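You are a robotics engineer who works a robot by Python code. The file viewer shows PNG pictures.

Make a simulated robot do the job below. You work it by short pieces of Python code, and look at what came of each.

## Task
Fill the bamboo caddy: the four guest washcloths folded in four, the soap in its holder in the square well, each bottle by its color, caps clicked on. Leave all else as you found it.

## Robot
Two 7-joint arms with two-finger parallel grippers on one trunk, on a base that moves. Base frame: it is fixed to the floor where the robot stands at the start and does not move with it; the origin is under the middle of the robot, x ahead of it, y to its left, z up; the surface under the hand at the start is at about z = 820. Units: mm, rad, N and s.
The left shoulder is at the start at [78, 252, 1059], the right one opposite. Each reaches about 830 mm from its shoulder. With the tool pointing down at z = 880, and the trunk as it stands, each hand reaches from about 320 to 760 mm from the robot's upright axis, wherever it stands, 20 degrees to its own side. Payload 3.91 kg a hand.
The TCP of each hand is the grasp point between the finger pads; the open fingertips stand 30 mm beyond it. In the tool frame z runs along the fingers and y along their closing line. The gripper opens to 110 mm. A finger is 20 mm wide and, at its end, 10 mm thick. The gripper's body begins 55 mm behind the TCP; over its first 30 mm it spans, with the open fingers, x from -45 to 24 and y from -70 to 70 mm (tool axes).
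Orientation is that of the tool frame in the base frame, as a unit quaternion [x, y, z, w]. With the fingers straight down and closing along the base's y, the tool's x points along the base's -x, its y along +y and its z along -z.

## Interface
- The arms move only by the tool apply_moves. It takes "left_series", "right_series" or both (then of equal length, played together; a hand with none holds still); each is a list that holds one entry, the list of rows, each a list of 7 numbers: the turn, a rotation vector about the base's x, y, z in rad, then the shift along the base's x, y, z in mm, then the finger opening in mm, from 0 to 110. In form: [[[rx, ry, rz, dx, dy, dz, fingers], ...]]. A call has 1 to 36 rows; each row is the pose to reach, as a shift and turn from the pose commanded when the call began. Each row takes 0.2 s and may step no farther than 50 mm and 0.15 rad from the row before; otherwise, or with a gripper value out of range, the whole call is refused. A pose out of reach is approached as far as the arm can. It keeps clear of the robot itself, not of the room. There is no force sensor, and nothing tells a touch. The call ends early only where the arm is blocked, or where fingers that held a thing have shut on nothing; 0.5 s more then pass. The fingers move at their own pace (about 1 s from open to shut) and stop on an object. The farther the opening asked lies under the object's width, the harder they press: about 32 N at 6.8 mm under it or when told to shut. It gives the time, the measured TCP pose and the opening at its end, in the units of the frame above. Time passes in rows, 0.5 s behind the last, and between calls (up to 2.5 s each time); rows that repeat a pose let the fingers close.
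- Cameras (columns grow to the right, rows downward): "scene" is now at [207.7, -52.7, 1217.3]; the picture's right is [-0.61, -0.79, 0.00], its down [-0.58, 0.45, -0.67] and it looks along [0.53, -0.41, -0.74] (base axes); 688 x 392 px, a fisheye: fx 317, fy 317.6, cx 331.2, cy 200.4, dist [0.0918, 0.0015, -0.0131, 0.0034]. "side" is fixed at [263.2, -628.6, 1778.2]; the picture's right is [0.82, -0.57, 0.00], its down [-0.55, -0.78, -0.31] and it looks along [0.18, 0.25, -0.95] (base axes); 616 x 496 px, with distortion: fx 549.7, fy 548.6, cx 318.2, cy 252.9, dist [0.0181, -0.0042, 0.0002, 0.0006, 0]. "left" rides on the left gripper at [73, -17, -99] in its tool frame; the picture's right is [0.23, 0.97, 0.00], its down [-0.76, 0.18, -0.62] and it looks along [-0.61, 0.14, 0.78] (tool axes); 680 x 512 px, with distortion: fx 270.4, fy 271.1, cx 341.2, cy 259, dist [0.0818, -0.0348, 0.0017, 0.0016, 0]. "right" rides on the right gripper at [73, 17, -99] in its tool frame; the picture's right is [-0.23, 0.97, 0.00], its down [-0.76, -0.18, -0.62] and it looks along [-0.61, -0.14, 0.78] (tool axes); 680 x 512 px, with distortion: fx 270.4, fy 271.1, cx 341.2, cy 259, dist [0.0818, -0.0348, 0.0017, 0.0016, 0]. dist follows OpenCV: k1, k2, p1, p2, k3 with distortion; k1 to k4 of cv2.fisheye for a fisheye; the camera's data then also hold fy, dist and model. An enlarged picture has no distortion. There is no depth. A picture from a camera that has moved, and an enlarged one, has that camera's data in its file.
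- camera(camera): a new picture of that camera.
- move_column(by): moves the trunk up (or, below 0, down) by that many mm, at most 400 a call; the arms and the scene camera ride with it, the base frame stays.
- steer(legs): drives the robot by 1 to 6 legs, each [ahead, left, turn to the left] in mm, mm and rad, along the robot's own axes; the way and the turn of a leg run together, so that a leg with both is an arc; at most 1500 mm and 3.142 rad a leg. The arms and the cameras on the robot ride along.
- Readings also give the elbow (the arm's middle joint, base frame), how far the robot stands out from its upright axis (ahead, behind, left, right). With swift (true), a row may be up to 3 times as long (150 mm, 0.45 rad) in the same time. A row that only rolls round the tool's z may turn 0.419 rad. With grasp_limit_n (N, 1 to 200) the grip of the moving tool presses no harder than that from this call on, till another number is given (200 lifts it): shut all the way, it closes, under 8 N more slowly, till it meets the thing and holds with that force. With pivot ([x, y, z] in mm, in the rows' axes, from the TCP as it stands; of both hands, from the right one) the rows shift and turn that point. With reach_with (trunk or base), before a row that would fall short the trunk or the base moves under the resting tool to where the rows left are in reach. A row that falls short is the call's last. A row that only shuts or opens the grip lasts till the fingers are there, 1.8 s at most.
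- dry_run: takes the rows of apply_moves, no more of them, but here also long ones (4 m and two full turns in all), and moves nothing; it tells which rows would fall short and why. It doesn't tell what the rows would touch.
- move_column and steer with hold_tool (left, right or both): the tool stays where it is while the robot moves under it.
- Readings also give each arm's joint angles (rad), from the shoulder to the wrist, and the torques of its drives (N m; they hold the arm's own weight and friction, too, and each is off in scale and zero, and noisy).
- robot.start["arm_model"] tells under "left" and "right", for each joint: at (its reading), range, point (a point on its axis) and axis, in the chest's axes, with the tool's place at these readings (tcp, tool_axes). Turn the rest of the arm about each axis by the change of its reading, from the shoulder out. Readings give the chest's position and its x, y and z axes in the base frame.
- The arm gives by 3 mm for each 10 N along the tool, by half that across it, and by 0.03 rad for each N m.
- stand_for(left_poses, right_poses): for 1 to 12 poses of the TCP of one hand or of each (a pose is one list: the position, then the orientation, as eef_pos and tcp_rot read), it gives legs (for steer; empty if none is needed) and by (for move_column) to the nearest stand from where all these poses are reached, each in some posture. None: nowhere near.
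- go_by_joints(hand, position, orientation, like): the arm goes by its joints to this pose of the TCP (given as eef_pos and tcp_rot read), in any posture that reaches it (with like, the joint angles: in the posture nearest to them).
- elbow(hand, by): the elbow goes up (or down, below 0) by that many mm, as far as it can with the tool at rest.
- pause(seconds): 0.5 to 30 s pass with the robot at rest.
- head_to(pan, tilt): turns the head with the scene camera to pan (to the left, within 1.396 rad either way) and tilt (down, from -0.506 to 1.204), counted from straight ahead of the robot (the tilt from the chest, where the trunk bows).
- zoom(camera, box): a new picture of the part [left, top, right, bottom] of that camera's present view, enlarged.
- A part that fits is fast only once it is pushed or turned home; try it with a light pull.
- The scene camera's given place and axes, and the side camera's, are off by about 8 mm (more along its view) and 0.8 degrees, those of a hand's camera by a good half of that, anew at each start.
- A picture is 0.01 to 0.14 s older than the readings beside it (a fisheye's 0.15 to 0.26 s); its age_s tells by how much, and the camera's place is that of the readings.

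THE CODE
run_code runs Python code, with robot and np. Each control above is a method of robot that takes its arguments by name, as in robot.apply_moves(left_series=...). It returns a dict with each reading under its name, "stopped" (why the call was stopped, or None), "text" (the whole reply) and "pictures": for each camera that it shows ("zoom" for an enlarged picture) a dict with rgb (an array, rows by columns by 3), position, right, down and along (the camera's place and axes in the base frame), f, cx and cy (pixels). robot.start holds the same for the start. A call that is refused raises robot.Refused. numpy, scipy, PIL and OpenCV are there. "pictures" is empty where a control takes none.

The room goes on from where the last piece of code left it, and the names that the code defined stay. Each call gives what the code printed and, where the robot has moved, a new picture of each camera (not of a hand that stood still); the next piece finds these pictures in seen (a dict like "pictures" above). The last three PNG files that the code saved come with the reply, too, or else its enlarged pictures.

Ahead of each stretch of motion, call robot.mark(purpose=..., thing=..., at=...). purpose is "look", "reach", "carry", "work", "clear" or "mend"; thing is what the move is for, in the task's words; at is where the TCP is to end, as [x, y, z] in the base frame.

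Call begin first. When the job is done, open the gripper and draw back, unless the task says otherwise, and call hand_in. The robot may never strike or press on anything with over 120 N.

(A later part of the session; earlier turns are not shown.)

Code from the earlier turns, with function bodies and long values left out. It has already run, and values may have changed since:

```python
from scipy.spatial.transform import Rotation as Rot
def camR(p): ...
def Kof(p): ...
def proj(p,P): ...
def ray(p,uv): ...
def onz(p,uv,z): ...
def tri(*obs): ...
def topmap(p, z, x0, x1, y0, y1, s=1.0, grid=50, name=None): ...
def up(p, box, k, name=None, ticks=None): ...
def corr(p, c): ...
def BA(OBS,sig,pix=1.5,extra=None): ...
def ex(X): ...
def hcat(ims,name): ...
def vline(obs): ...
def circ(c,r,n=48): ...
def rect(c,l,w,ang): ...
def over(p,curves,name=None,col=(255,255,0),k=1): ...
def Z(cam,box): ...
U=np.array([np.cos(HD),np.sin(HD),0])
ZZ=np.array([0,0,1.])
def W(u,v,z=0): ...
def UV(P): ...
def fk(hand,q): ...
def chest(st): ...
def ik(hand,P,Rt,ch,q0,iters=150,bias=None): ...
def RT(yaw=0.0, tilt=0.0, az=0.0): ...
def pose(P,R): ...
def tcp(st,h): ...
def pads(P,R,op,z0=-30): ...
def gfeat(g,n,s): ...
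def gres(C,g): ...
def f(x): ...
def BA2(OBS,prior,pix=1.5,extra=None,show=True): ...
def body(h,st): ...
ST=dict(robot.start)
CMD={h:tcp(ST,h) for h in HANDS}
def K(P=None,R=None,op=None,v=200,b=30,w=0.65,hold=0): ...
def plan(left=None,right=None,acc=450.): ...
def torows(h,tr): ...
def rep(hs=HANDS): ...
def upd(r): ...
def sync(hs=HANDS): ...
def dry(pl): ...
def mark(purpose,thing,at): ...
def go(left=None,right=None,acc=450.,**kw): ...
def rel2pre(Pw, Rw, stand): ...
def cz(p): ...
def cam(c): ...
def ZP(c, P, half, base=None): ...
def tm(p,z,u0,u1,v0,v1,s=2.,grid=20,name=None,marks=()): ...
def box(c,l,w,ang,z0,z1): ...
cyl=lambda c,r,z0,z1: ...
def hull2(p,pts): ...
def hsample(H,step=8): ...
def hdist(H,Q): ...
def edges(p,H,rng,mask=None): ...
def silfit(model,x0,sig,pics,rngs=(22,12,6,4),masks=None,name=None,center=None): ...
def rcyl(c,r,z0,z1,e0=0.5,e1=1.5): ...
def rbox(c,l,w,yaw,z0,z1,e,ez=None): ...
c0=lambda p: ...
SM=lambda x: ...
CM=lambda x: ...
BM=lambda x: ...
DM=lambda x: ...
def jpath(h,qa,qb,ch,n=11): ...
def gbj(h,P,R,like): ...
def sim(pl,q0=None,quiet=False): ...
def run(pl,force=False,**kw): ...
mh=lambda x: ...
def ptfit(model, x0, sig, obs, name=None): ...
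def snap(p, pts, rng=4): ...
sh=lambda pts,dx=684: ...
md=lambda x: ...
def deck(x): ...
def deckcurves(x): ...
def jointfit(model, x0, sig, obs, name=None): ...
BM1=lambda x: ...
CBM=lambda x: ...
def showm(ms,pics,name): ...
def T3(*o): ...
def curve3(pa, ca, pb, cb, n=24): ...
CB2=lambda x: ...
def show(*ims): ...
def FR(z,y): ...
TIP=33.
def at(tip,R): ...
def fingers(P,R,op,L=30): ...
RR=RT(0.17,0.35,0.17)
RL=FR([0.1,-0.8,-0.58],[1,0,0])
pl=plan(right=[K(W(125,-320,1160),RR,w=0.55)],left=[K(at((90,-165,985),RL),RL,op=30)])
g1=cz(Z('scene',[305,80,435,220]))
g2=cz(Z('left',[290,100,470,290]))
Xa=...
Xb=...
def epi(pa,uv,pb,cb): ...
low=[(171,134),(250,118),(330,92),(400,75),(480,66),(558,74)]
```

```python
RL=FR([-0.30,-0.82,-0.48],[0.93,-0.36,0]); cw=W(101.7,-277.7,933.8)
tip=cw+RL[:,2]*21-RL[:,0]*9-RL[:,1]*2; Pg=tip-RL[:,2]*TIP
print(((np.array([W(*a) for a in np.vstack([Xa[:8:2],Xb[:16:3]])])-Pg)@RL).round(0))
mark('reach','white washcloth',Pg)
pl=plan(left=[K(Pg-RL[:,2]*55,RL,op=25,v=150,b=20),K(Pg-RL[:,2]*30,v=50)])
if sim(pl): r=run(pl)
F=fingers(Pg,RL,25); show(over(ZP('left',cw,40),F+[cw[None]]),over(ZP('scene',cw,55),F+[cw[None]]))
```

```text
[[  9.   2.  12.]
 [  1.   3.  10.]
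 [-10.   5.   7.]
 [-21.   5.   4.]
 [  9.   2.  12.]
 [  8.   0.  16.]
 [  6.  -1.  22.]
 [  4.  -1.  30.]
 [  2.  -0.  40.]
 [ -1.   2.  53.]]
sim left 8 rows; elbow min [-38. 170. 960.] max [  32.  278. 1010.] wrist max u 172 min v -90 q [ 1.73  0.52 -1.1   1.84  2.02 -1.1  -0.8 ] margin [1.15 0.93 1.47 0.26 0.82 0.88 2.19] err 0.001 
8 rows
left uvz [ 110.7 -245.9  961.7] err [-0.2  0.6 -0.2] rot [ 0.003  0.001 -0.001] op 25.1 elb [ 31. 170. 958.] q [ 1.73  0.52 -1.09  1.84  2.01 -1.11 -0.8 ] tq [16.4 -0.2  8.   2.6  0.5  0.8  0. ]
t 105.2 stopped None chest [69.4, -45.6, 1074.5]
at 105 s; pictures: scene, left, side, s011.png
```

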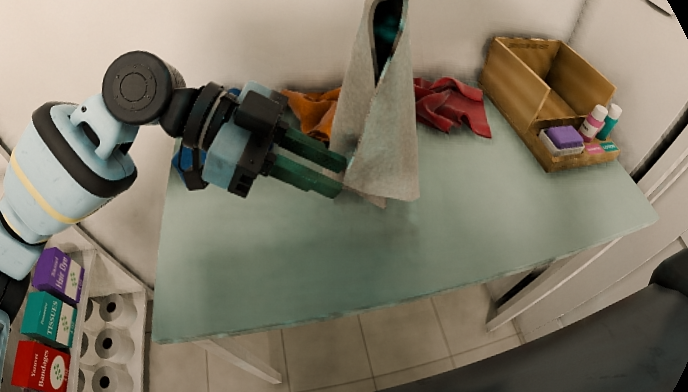

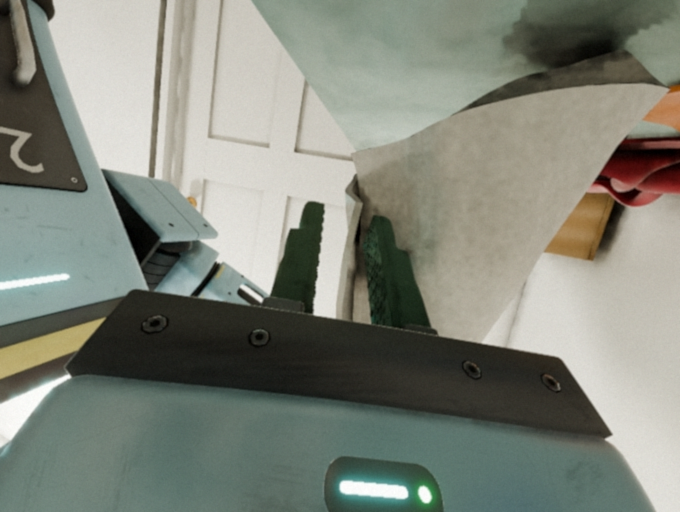

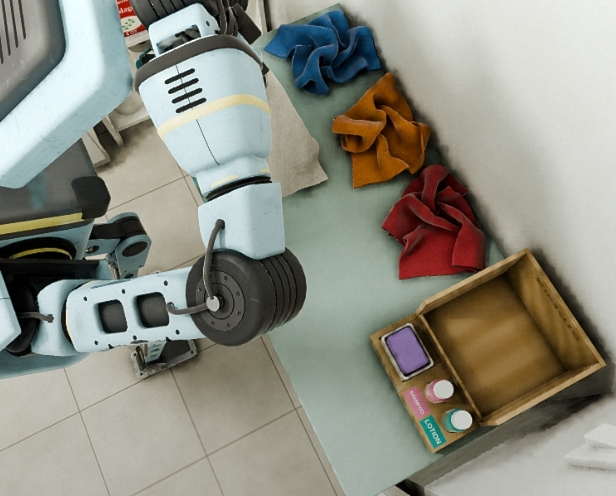

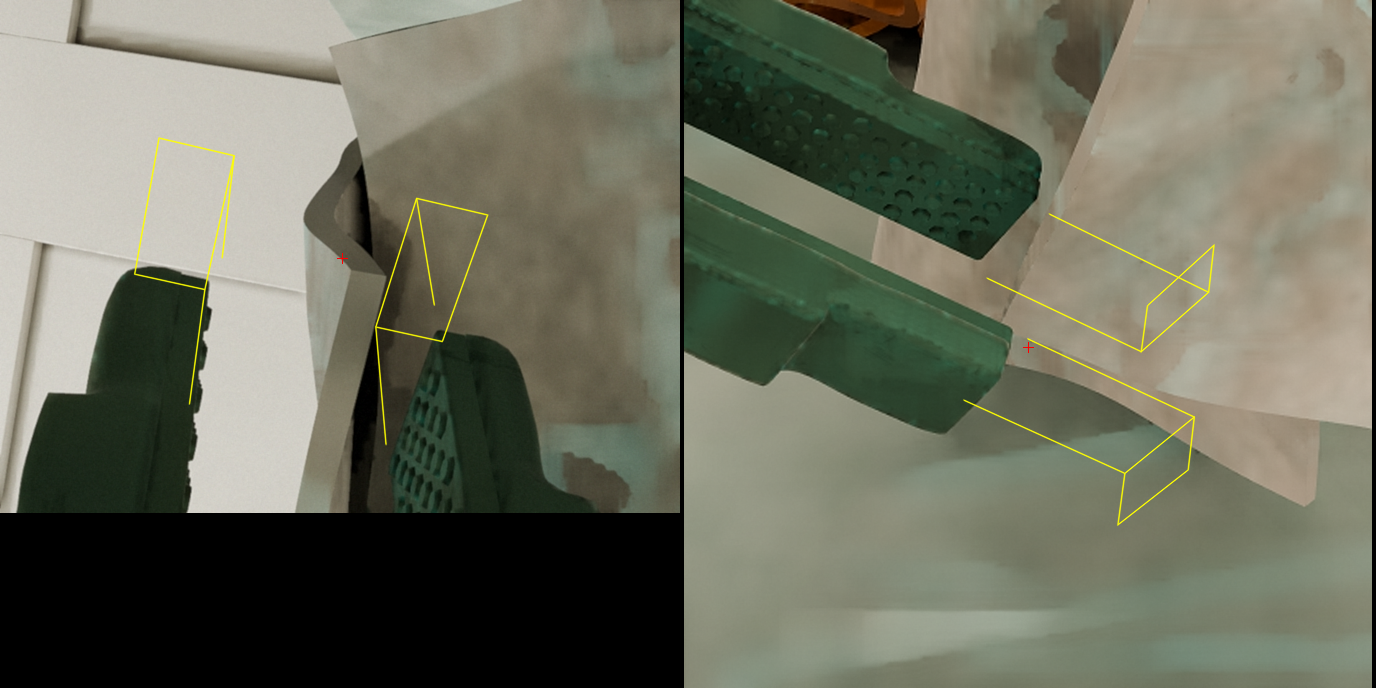

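```python
Pg=Pg+RL[:,1]*1.5-RL[:,0]*1
r=go(left=[K(Pg,v=55,b=0),K(op=0)],grasp_limit_n=200)
if ST['left_opening']>1:
    RL2=RT(-np.pi/2,0.35,-np.pi/2); RR2=RT(-1.42,0.25,np.pi/2)
    mark('work','white washcloth',at((150,-205,1090),RL2))
    pl=plan(left=[K(at((105,-225,975),RL),v=120,b=50),K(at((150,-205,1090),RL2),RL2,v=140)],right=[K(W(130,-345,1150),RT(-0.35,0.3,0.3),b=50),K(at((150,-385,1090),RR2),RR2,w=0.6)])
    if sim(pl): r=run(pl)
```

```text
4 rows
left uvz [ 102.8 -271.6  948.8] err [-0.3  0.5  0.5] rot [ 0.003  0.003 -0.004] op 3.0 elb [ 38. 154. 954.] q [ 1.73  0.47 -1.14  1.84  1.97 -1.05 -0.77] tq [15.7 -0.1  7.9  2.3  0.6  0.7 -0. ]
t 106.8 stopped None chest [69.5, -45.7, 1074.0]
sim left 16 rows; elbow min [ 25. 130. 955.] max [  51.  198. 1163.] wrist max u 168 min v -128 q [ 2.42  0.4  -1.23  1.59  1.96 -1.66 -0.24] margin [0.55 0.8  1.33 0.64 0.79 0.35 2.21] err 0.0 
sim right 16 rows; elbow min [ -21. -675. 1202.] max [  -1. -617. 1235.] wrist max u 150 min v -440 q [ 2.68  0.72 -1.57  1.69  2.16 -1.65  2.48] margin [0.25 0.92 1.   0.69 0.7  0.27 0.52] err 0.001 
16 rows
left uvz [ 150.4 -193.6 1121.4] err [0.4 0.1 0.4] rot [-0.001 -0.004  0.002] op 3.0 elb [  50.  130. 1164.] q [ 2.42  0.4  -1.23  1.59  1.96 -1.66 -0.24] tq [16.  -0.2  7.3 -1.6 -0.   0.4 -0. ]
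right uvz [ 150.4 -393.2 1121.8] err [ 0.4 -0.  -0.2] rot [ 0.002 -0.007  0.001] op 2.7 elb [ -22. -676. 1204.] q [ 2.68  0.73 -1.58  1.69  2.16 -1.64  2.47] tq [16.3 -1.7  6.8 -2.6 -0.   0.2  0.1]
t 110.8 stopped None chest [69.5, -45.7, 1074.5]
at 111 s; pictures: scene, right, left, side
```

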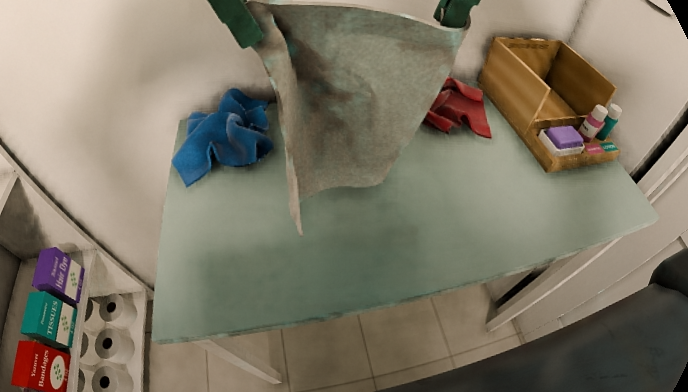

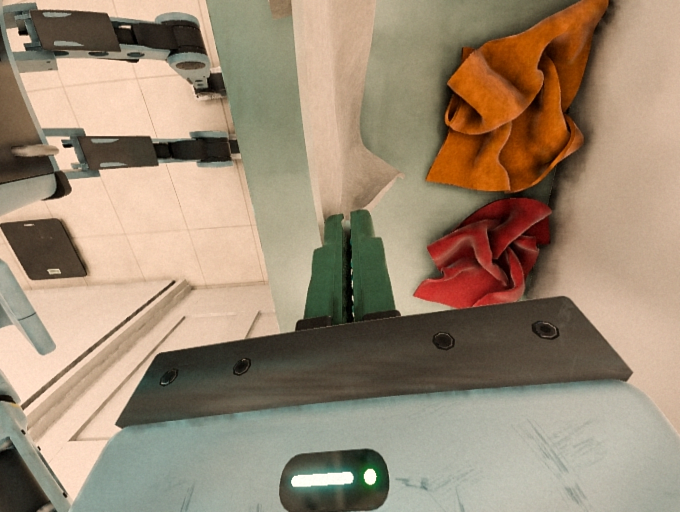

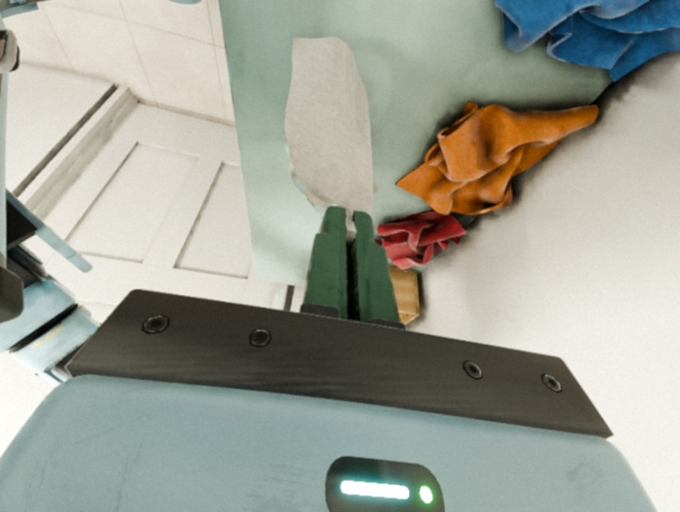

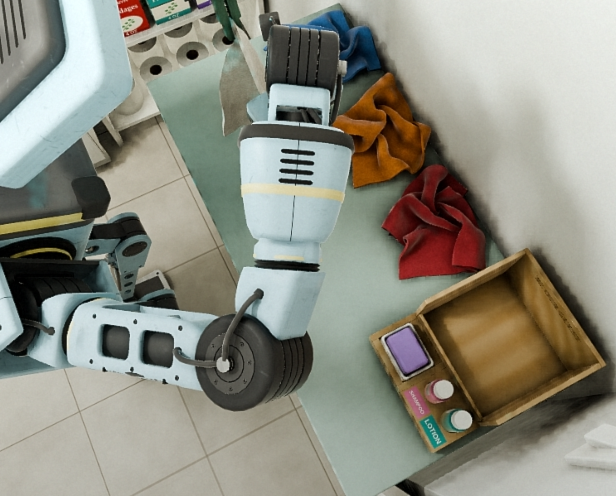

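```python
g1=cz(Z('scene',[200,0,500,250])); g2=cz(Z('scene',[400,0,500,80])); show(g1,g2)
```

```text
at 113 s; pictures: s012.png
```

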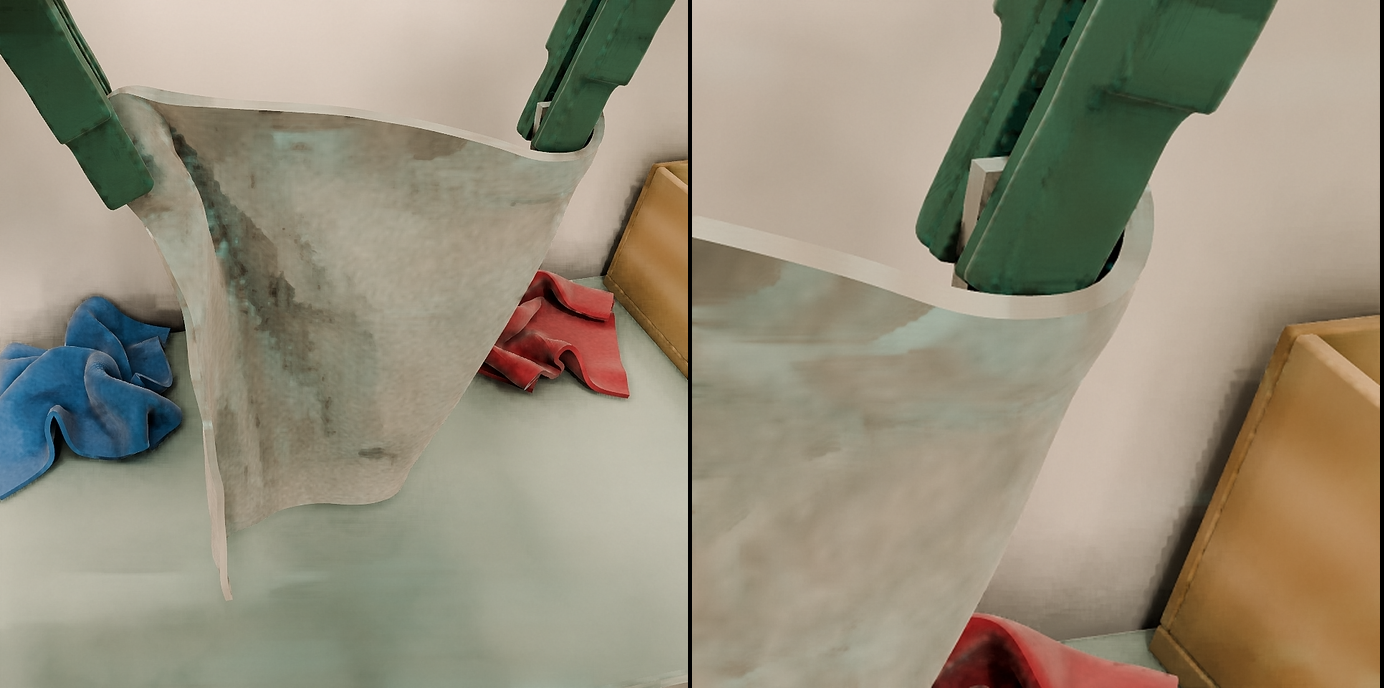

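```python
RL2=RT(-np.pi/2,-0.2,-np.pi/2); RR2=RT(-1.6,0.35,np.pi/2)
mark('work','white washcloth',at((160,-192,1090),RL2))
pl=plan(left=[K(at((160,-192,1088),RL2),RL2,v=80)],right=[K(at((160,-390,1090),RR2),RR2,v=80)])
if sim(pl): r=run(pl)
```

```text
sim left 7 rows; elbow min [  44.   36. 1167.] max [  52.  125. 1219.] wrist max u 159 min v -236 q [ 2.61  0.12 -1.49  1.3   1.94 -2.01 -0.33] margin [0.36 0.52 1.08 0.94 0.9  0.   2.67] err 0.0 
sim right 7 rows; elbow min [ -27. -688. 1195.] max [ -22. -676. 1204.] wrist max u 160 min v -466 q [ 2.66  0.77 -1.59  1.67  2.2  -1.59  2.6 ] margin [0.29 1.13 0.98 0.83 0.67 0.36 0.41] err 0.0 
7 rows
left uvz [ 160.1 -199.2 1120.6] err [ 0.1 -0.7  0.3] rot [ 0.002 -0.    -0.001] op 3.0 elb [  37.   36. 1231.] q [ 2.65  0.12 -1.55  1.3   1.99 -1.96 -0.35] tq [16.7  3.   6.6 -2.2 -0.2 -0.1  0. ]
right uvz [ 160.4 -401.8 1120.8] err [ 0.4 -0.5 -0.2] rot [-0.    -0.007  0.004] op 2.7 elb [ -28. -689. 1194.] q [ 2.66  0.78 -1.58  1.68  2.18 -1.58  2.6 ] tq [16.7 -2.5  7.2 -2.6  0.2  0.4  0.1]
t 114.7 stopped None chest [69.5, -45.8, 1075.4]
at 115 s; pictures: scene, right, left, side
```

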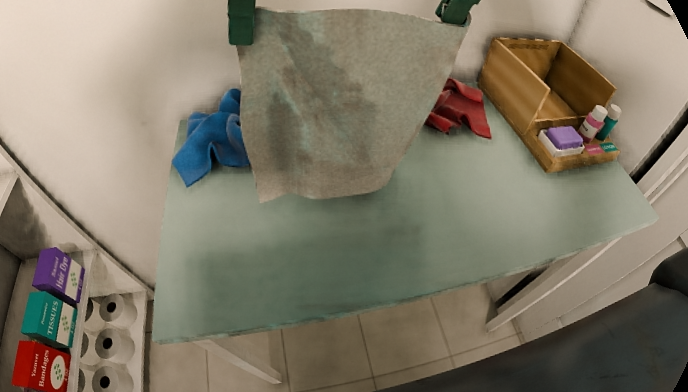

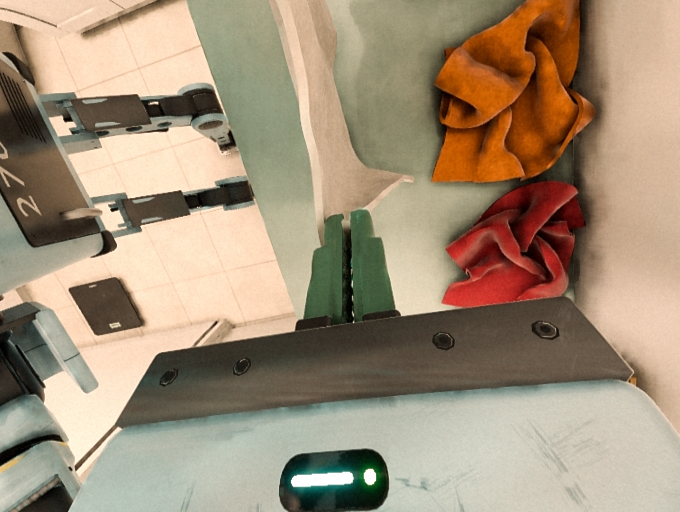

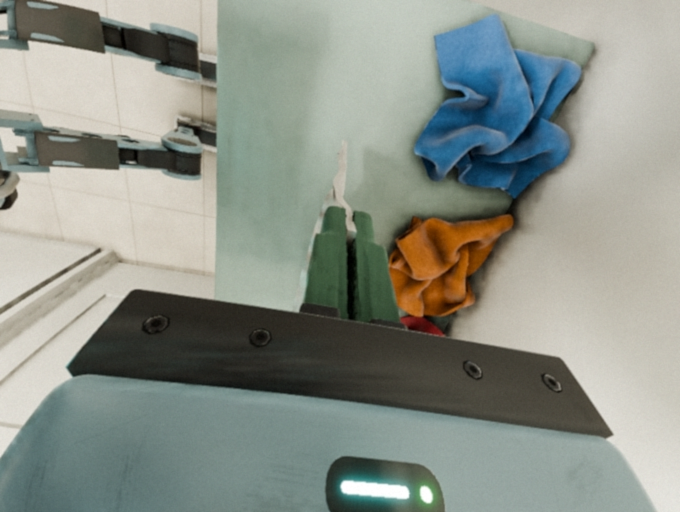

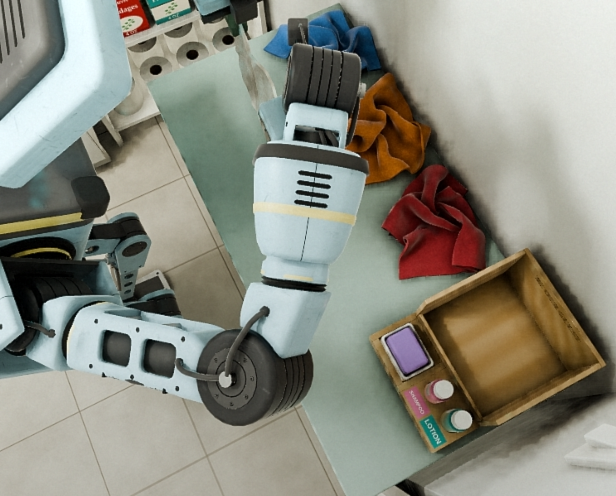

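```python
def pit(R,a): return Rot.from_rotvec(np.cross(U,ZZ)*a).as_matrix()@R   # fingers lean toward +u by a
def two(seq,vl,vr,RLb,RRb):
    L=[];Rr=[]
    for u,z,a,kw in seq:
        Rl,Rq=pit(RLb,a),pit(RRb,a); L.append(K(at((u,vl,z),Rl),Rl,**kw)); Rr.append(K(at((u,vr,z),Rq),Rq,**kw))
    return dict(left=L,right=Rr)
seq=[(258,1082,0.25,dict(v=110,b=12)),(243,1048,0.25,dict(v=70,b=15)),(130,945,0.25,dict(v=110,b=30)),(50,868,0.25,dict(v=110,b=20)),(22,845,0.25,dict(v=60))]
pl=plan(**two(seq,-182,-380,RL2,RR2)); sim(pl); dry(pl)
```

```text
sim left 23 rows; elbow min [  38.   29. 1150.] max [  71.   80. 1231.] wrist max u 200 min v -235 q [ 2.41  0.16 -1.81  2.24  1.55 -1.55  0.51] margin [0.32 0.5  0.76 0.28 0.91 0.06 2.5 ] err 0.001 
sim right 23 rows; elbow min [ -67. -755. 1030.] max [  -4. -666. 1194.] wrist max u 202 min v -465 q [ 1.92  1.07 -1.41  2.51  1.35 -1.26  3.  ] margin [0.32 1.09 0.77 0.   0.7  0.44 0.  ] err 0.094 BAD
right hand would fall short: row 20, 21, 22, 23 (row 20: joint 4, 7 at its end (1 is at the shoulder); short by 12.0 mm and 0.0 rad; the last pose is in reach with the trunk moved by 100.0 mm; with reach_with the robot looks for a place from which the rows are in reach)
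at 116 s; pictures: scene, side
```

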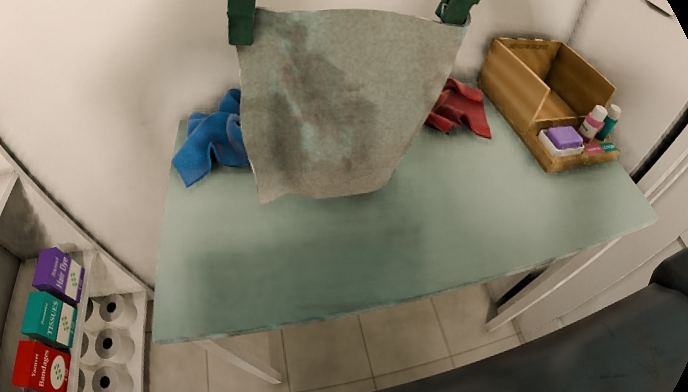

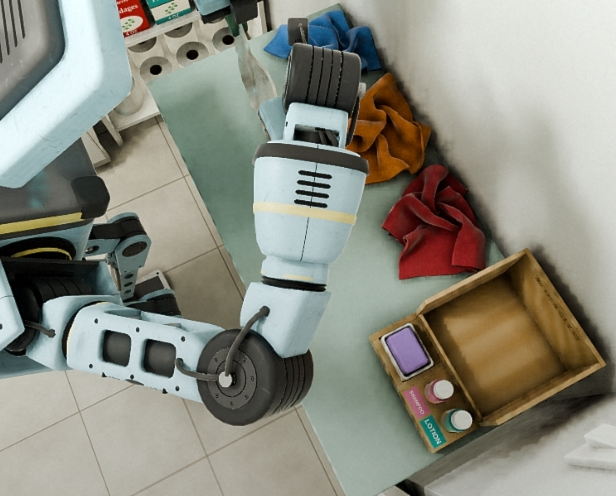

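```python
seq=[(258,1082,0.25,dict(v=110,b=12)),(243,1048,0.22,dict(v=70,b=15)),(130,945,0.12,dict(v=110,b=30)),(50,868,0.05,dict(v=110,b=20)),(22,845,0.03,dict(v=60))]
ks=two(seq,-165,-363,RL2,RR2)
for i,yw in ((2,-1.45),(3,-1.3),(4,-1.25)):
    Rq=pit(RT(yw,0.33,np.pi/2),seq[i][2]); ks['right'][i].update(R=Rq,P=at((seq[i][0],-363,seq[i][1]),Rq))
pl=plan(**ks)
mark('work','white washcloth',ks['left'][-1]['P'])
if sim(pl): r=run(pl)
```

```text
sim left 23 rows; elbow min [  38.   38. 1132.] max [  70.   97. 1231.] wrist max u 202 min v -233 q [ 2.35  0.27 -1.77  2.16  1.7  -1.54  0.28] margin [0.32 0.53 0.8  0.36 0.91 0.06 2.49] err 0.001 
sim right 23 rows; elbow min [ -42. -735. 1101.] max [   2. -655. 1195.] wrist max u 204 min v -463 q [ 2.34  0.97 -1.83  2.46  1.58 -1.09  2.73] margin [0.32 1.05 0.73 0.05 0.7  0.44 0.28] err 0.001 
23 rows
left uvz [  20.9 -171.6  876.8] err [-0.2  0.  -0.5] rot [-0.003 -0.     0.003] op 3.0 elb [  70.   87. 1132.] q [ 2.36  0.27 -1.77  2.15  1.7  -1.53  0.28] tq [13.7  1.   6.9 -0.4  0.  -0.  -0. ]
right uvz [  21.3 -373.4  876.5] err [0.2 0.3 0.3] rot [ 0.007 -0.009  0.001] op 2.7 elb [ -43. -737. 1099.] q [ 2.33  0.98 -1.83  2.47  1.57 -1.09  2.72] tq [11.7 -1.6  6.  -0.1  0.   0.4 -0.1]
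t 121.2 stopped None chest [69.4, -45.3, 1074.6]
at 121 s; pictures: scene, right, left, side
```

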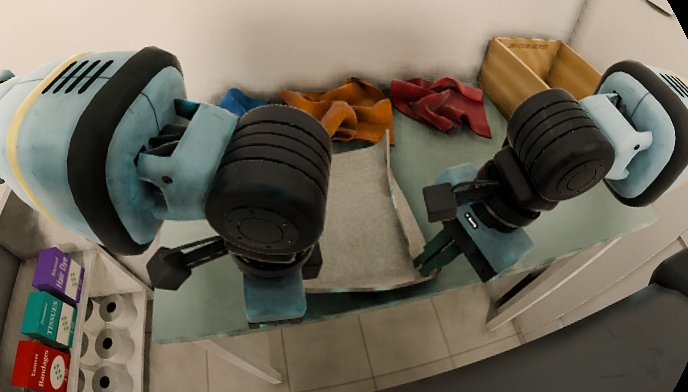

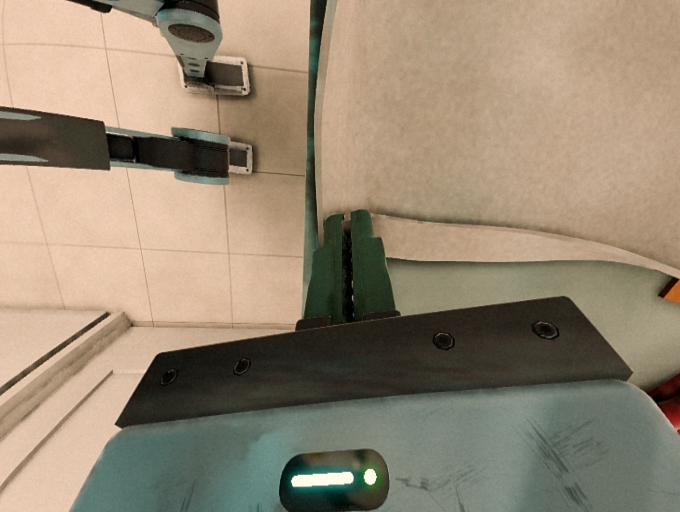

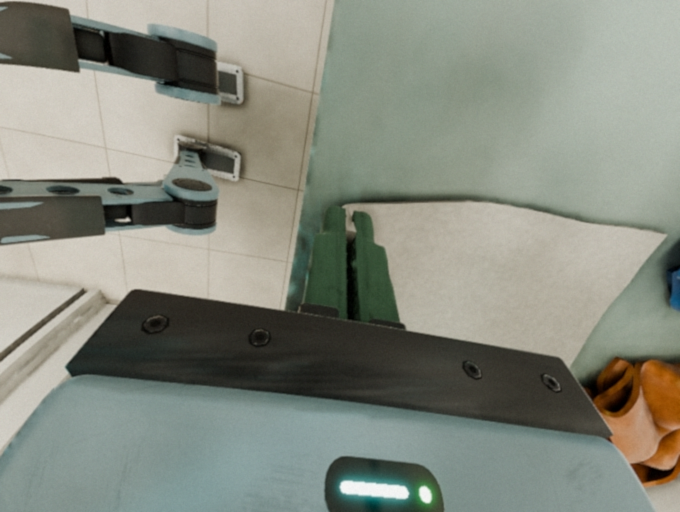

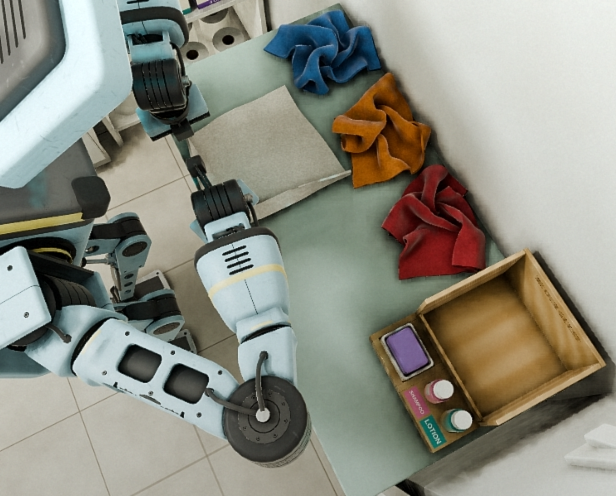

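```python
Rq=RT(np.pi/2,0.15,np.pi/2)
mark('work','white washcloth',at((25,-415,880),Rq))
P0,R0=CMD['right']
pl=plan(right=[K(op=16,b=0),K(P0-R0[:,2]*32+U*4,v=70,b=15),K(at((35,-405,895),RT(0.1,0.15,np.pi/2)),RT(0.1,0.15,np.pi/2),op=30,w=0.72,b=40),K(at((25,-415,885),Rq),Rq,w=0.72)])
if sim(pl): r=run(pl)
```

```text
sim right 25 rows; elbow min [ -57. -746. 1100.] max [ -42. -735. 1121.] wrist max u 35 min v -448 q [ 2.35  1.03 -1.64  2.43  1.75 -1.41 -0.18] margin [0.54 1.37 0.74 0.05 1.06 0.59 0.28] err 0.001 
25 rows
right uvz [  25.3 -419.4  917.3] err [ 0.3  0.6 -0.3] rot [0.    0.001 0.006] op 28.6 elb [ -56. -745. 1107.] q [ 2.36  1.02 -1.66  2.43  1.76 -1.4  -0.18] tq [12.5 -0.8  6.8 -1.4  0.1  0.  -0. ]
t 127.4 stopped None chest [69.4, -45.4, 1074.9]
at 127 s; pictures: scene, right, side
```

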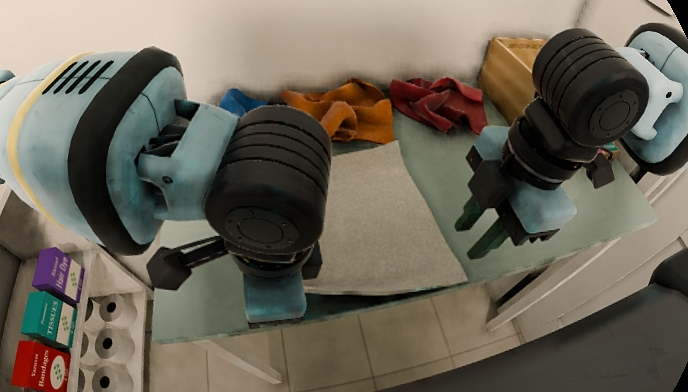

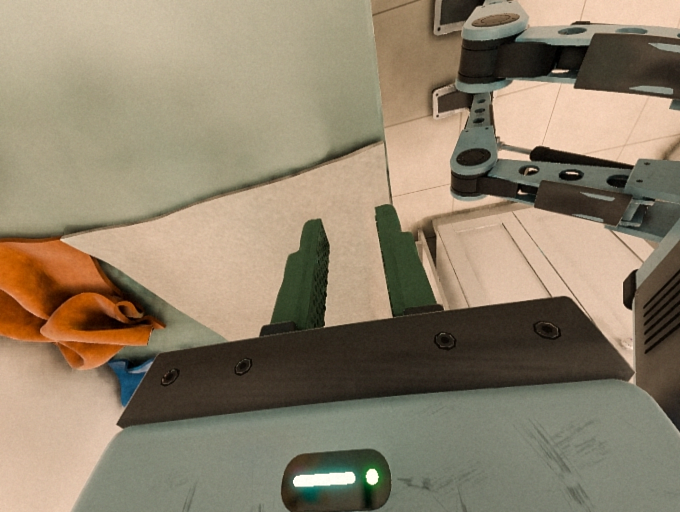

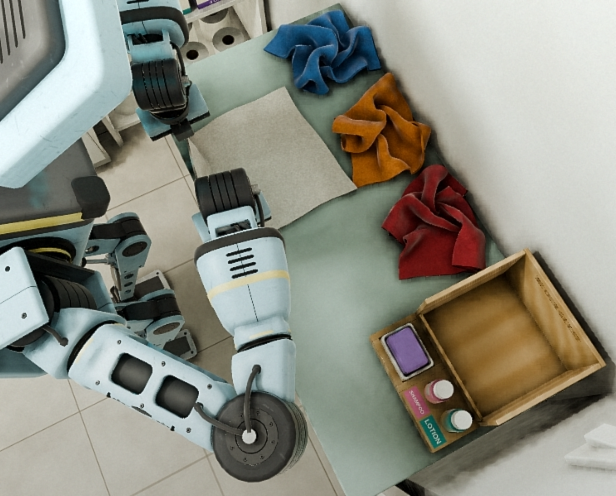

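```python
ps=ZP('side',W(130,-285,818),190); pr=cz(cam('right')); pL_=cz(cam('left')); psc=ZP('scene',W(130,-340,818),170)
show(tm(ps,817,-30,300,-460,-120,2),tm(pr,820,-30,300,-460,-120,2)); show(tm(pL_,817,-30,300,-460,-120,2),tm(psc,817,-30,300,-460,-120,2))
show(ZP('right',W(15,-415,820),45),ZP('scene',W(15,-410,820),45))
```

```text
at 127 s; pictures: s013.png, s014.png, s015.png
```

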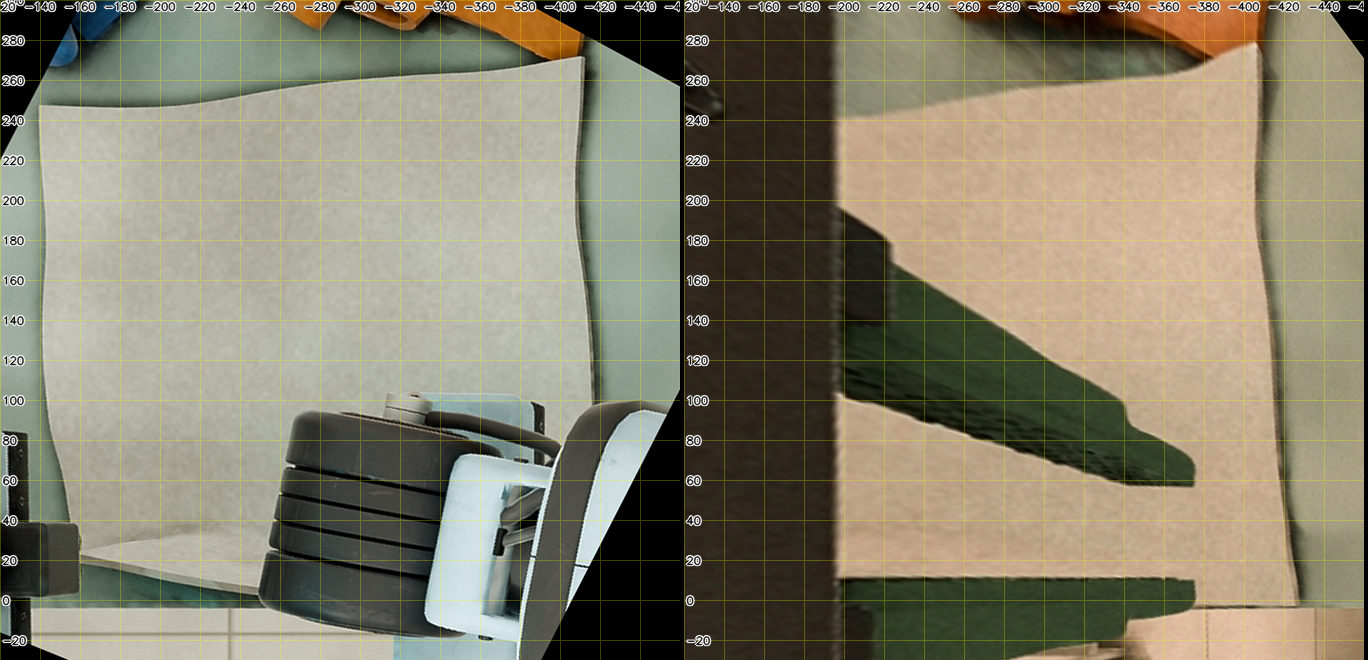

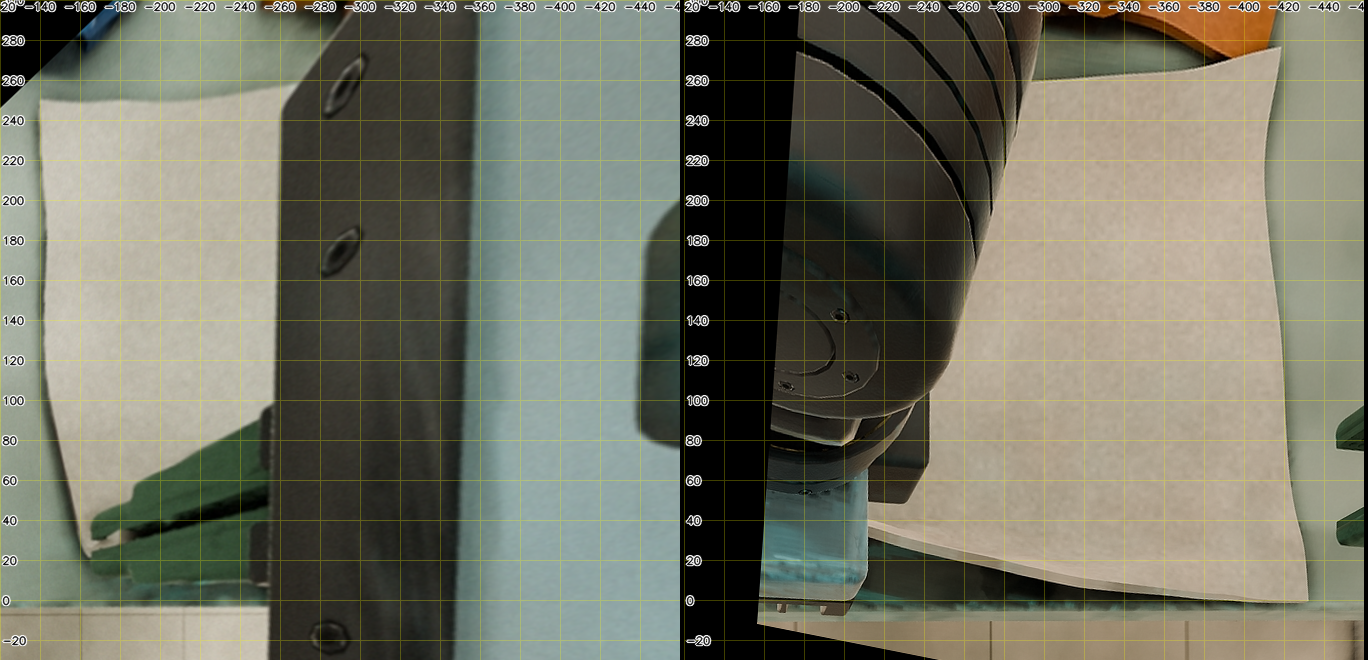

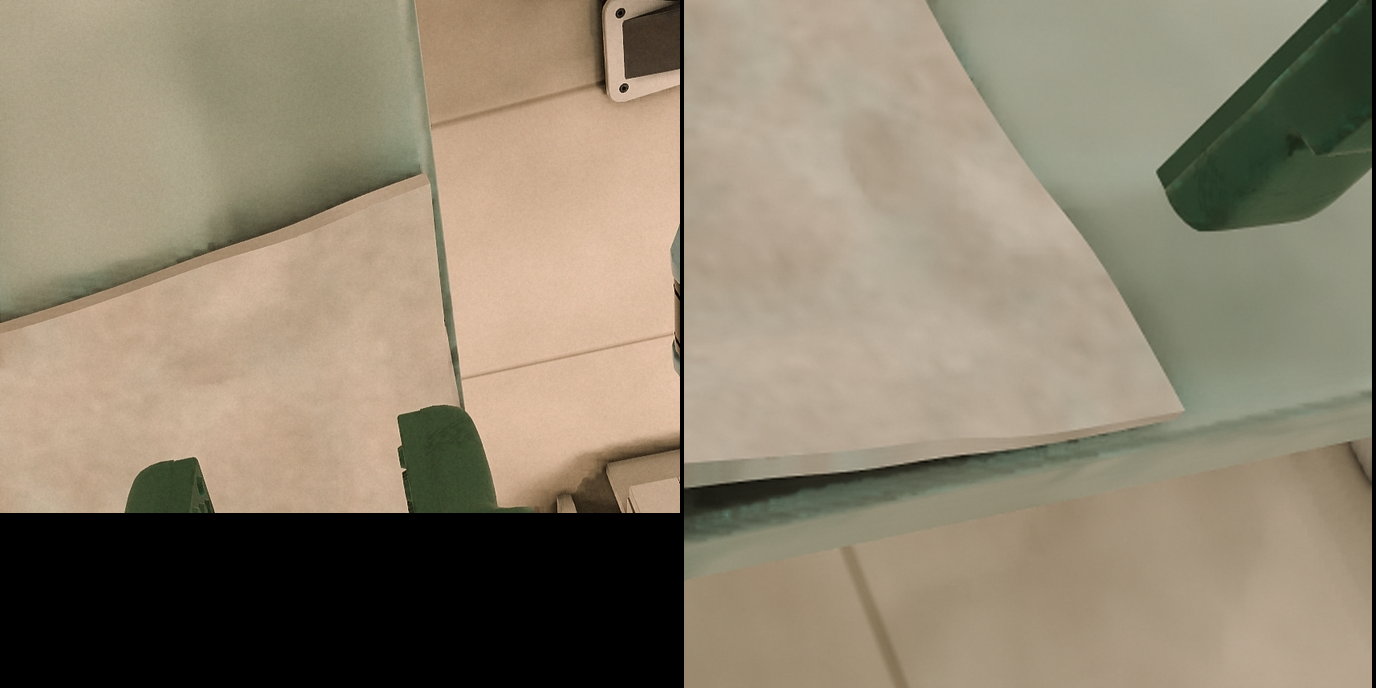

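```python
Rq=pit(RT(np.pi/2+0.07),0.04)
tipR=(17,-412,818.3)
mark('reach','white washcloth',at(tipR,Rq))
r=go(right=[K(at((17,-412,838),Rq),Rq,op=43,v=110,b=8),K(at(tipR,Rq),v=35)])
g1=ZP('right',W(15,-415,820),45); g2=ZP('scene',W(15,-410,825),45)
r=go(right=[K(op=0)])
show(g1,g2); show(ZP('right',W(15,-415,820),45),ZP('scene',W(15,-410,825),45))
```

```text
6 rows
right uvz [  15.8 -411.7  852.8] err [0.2 0.3 1.5] rot [-0.     0.002  0.009] op 42.7 elb [ -19. -716. 1084.] q [ 2.24  0.89 -1.78  2.47  1.48 -1.44 -0.07] tq [11.4 -0.1  4.9  0.8  0.   0.2  0.1]
t 129.0 stopped None chest [69.0, -45.3, 1075.0]
1 rows
right uvz [  16.8 -411.   853.6] err [1.1 1.  2.3] rot [0.001 0.003 0.006] op 4.3 elb [ -19. -716. 1084.] q [ 2.24  0.89 -1.78  2.46  1.49 -1.44 -0.07] tq [10.1  0.4  3.9  0.3  0.2 -0.2 -0. ]
t 130.6 stopped None chest [69.1, -45.1, 1074.9]
at 131 s; pictures: scene, right, side, s016.png, s017.png
```

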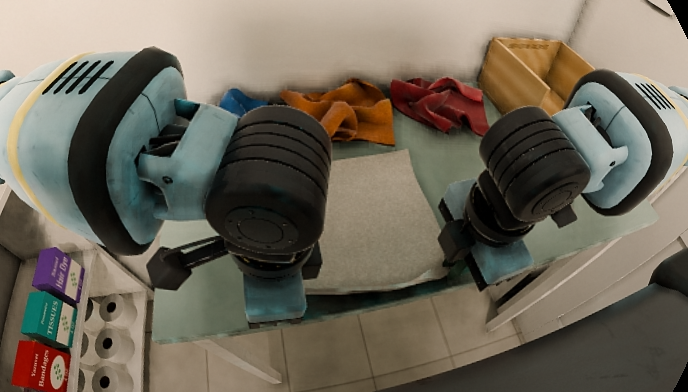

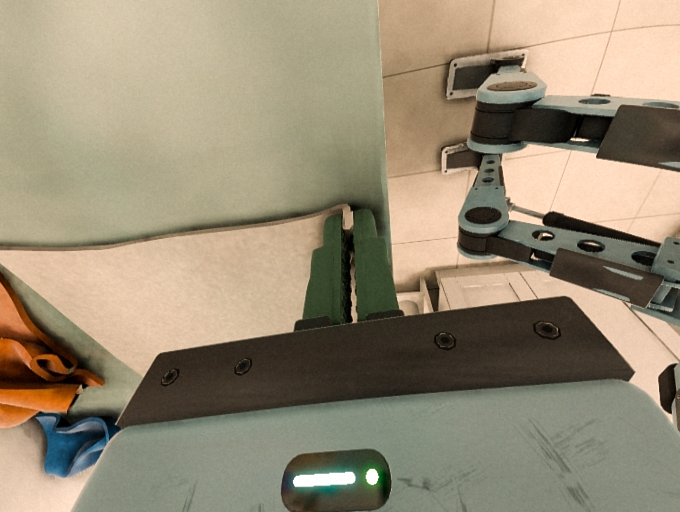

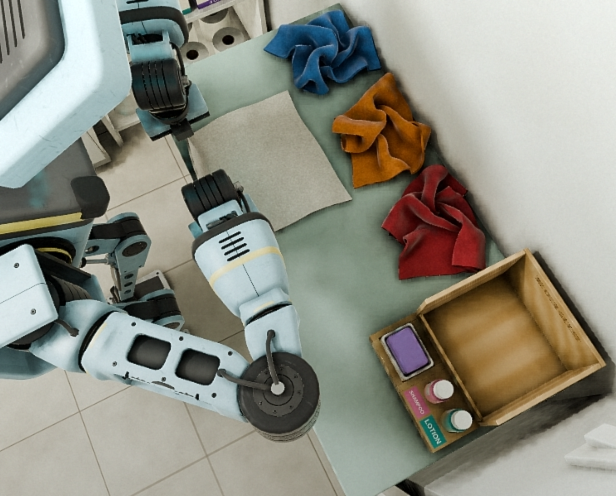

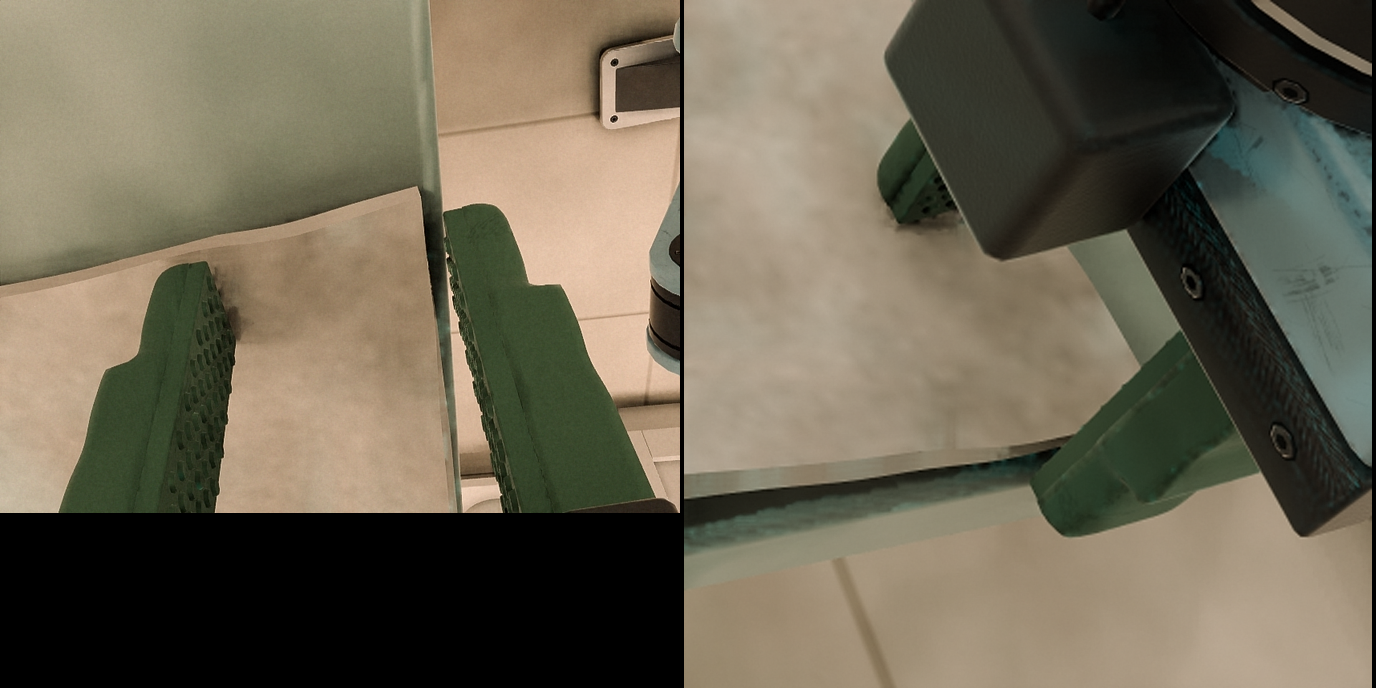

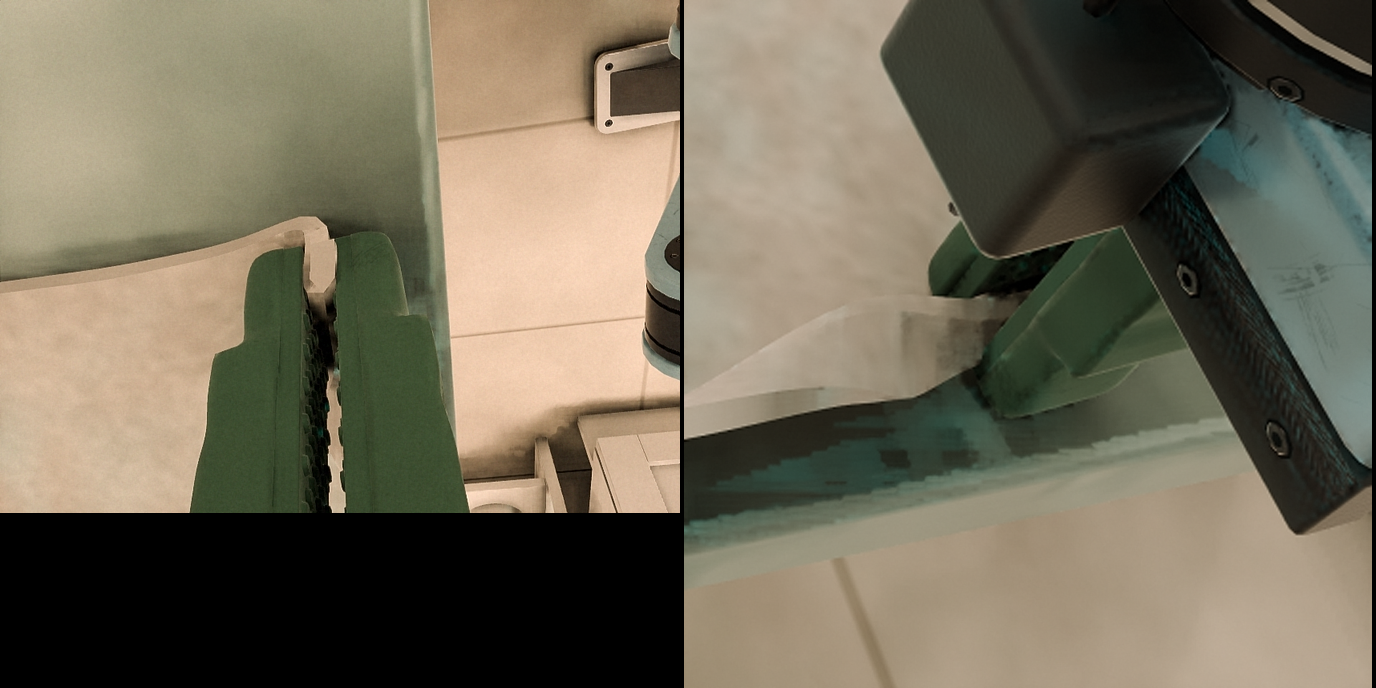

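```python
ps=ZP('side',W(130,-285,818),190); pL_=cz(cam('left')); pr=cz(cam('right'))
show(tm(ps,817,-30,300,-460,-120,2),tm(pr,820,-30,300,-460,-340,2),tm(pL_,817,-30,300,-240,-120,2))
```

```text
at 131 s; pictures: s018.png
```

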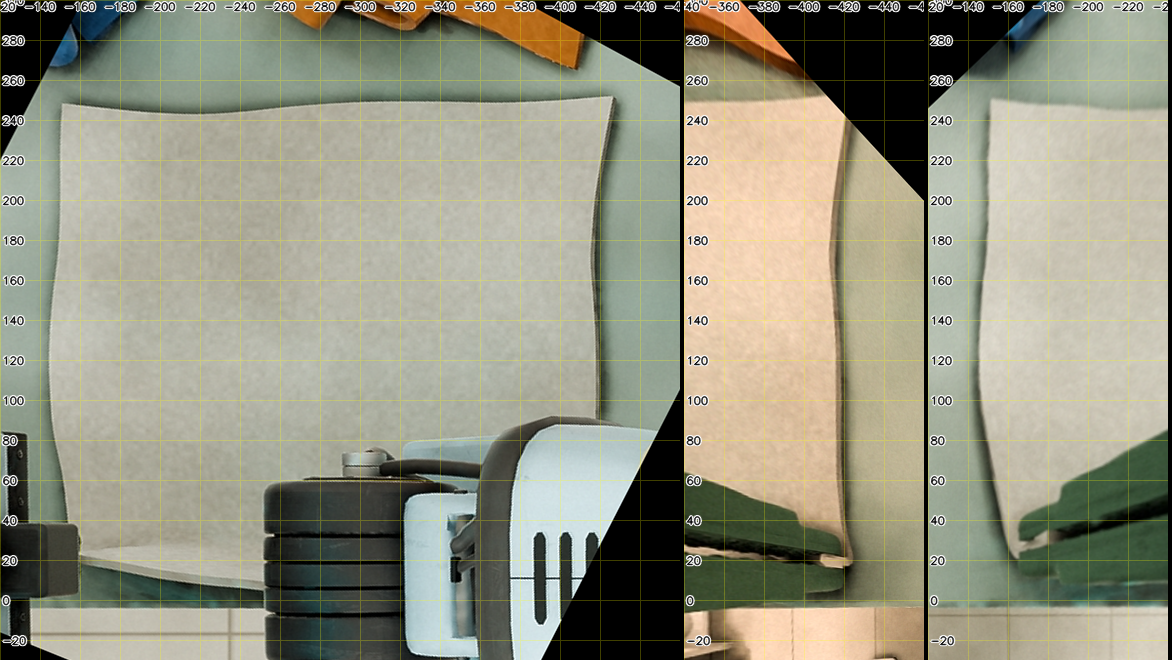

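```python
RLb=RT(-np.pi/2,-0.12,-np.pi/2); RRb=RT(np.pi/2,0.0,np.pi/2)
def arc(seq,vl,vr,RLb,RRb,dur=0,dzr=3.5):
    L=[];Rr=[]
    for i,(u,z,a,kw) in enumerate(seq):
        Rl,Rq=pit(RLb,a),pit(RRb,a); f=(i+1)/len(seq)
        vv=lambda v:v if np.isscalar(v) else v[0]+(v[1]-v[0])*f
        L.append(K(at((u,vv(vl),z),Rl),Rl,**kw)); Rr.append(K(at((u+dur*f,vv(vr),z+dzr),Rq),Rq,**kw))
    return dict(left=L,right=Rr)
seq=[(36,872,0.03,dict(v=100,b=20)),(80,905,0.0,dict(v=130,b=30)),(135,908,-0.12,dict(v=130,b=30)),(195,868,-0.3,dict(v=110,b=25)),(227,829,-0.4,dict(v=60))]
ks=arc(seq,(-165,-159),(-411,-410),RLb,RRb,dur=10)
pl=plan(**ks)
mark('work','white washcloth',ks['right'][-1]['P'])
if sim(pl): r=run(pl)
pL_=cz(cam('left')); pr=cz(cam('right')); psc=ZP('scene',W(190,-285,825),160)
show(ZP('left',W(215,-160,822),60),ZP('right',W(215,-415,825),60)); show(psc)
```

```text
sim left 17 rows; elbow min [  59.   16. 1066.] max [  82.  117. 1148.] wrist max u 313 min v -205 q [ 2.15  0.05 -1.75  0.88  1.91 -1.81 -0.77] margin [0.56 0.45 0.81 0.36 0.95 0.2  2.23] err 0.001 
sim right 17 rows; elbow min [ -21. -716. 1070.] max [  67. -578. 1125.] wrist max u 323 min v -411 q [ 2.16  0.4  -1.73  1.08  1.92 -1.77 -0.88] margin [0.58 0.8  0.8  0.06 0.95 0.24 2.12] err 0.001 
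17 rows
left uvz [ 239.3 -163.   859.5] err [-0.4 -0.1  0.3] rot [ 0.002 -0.005  0.004] op 3.0 elb [  82.   17. 1065.] q [ 2.15  0.06 -1.74  0.89  1.9  -1.82 -0.76] tq [19.4 -0.1  5.5 -0.6 -0.1 -0.2 -0. ]
right uvz [ 250.  -408.8  862.9] err [0.2 1.2 0. ] rot [-0.001  0.007  0.007] op 4.1 elb [  68. -575. 1071.] q [ 2.17  0.39 -1.74  1.07  1.93 -1.77 -0.89] tq [22.   0.9  6.4 -0.4  0.1 -0.4  0. ]
t 134.5 stopped None chest [69.4, -45.7, 1074.1]
at 135 s; pictures: scene, right, left, side, s019.png, s020.png
```

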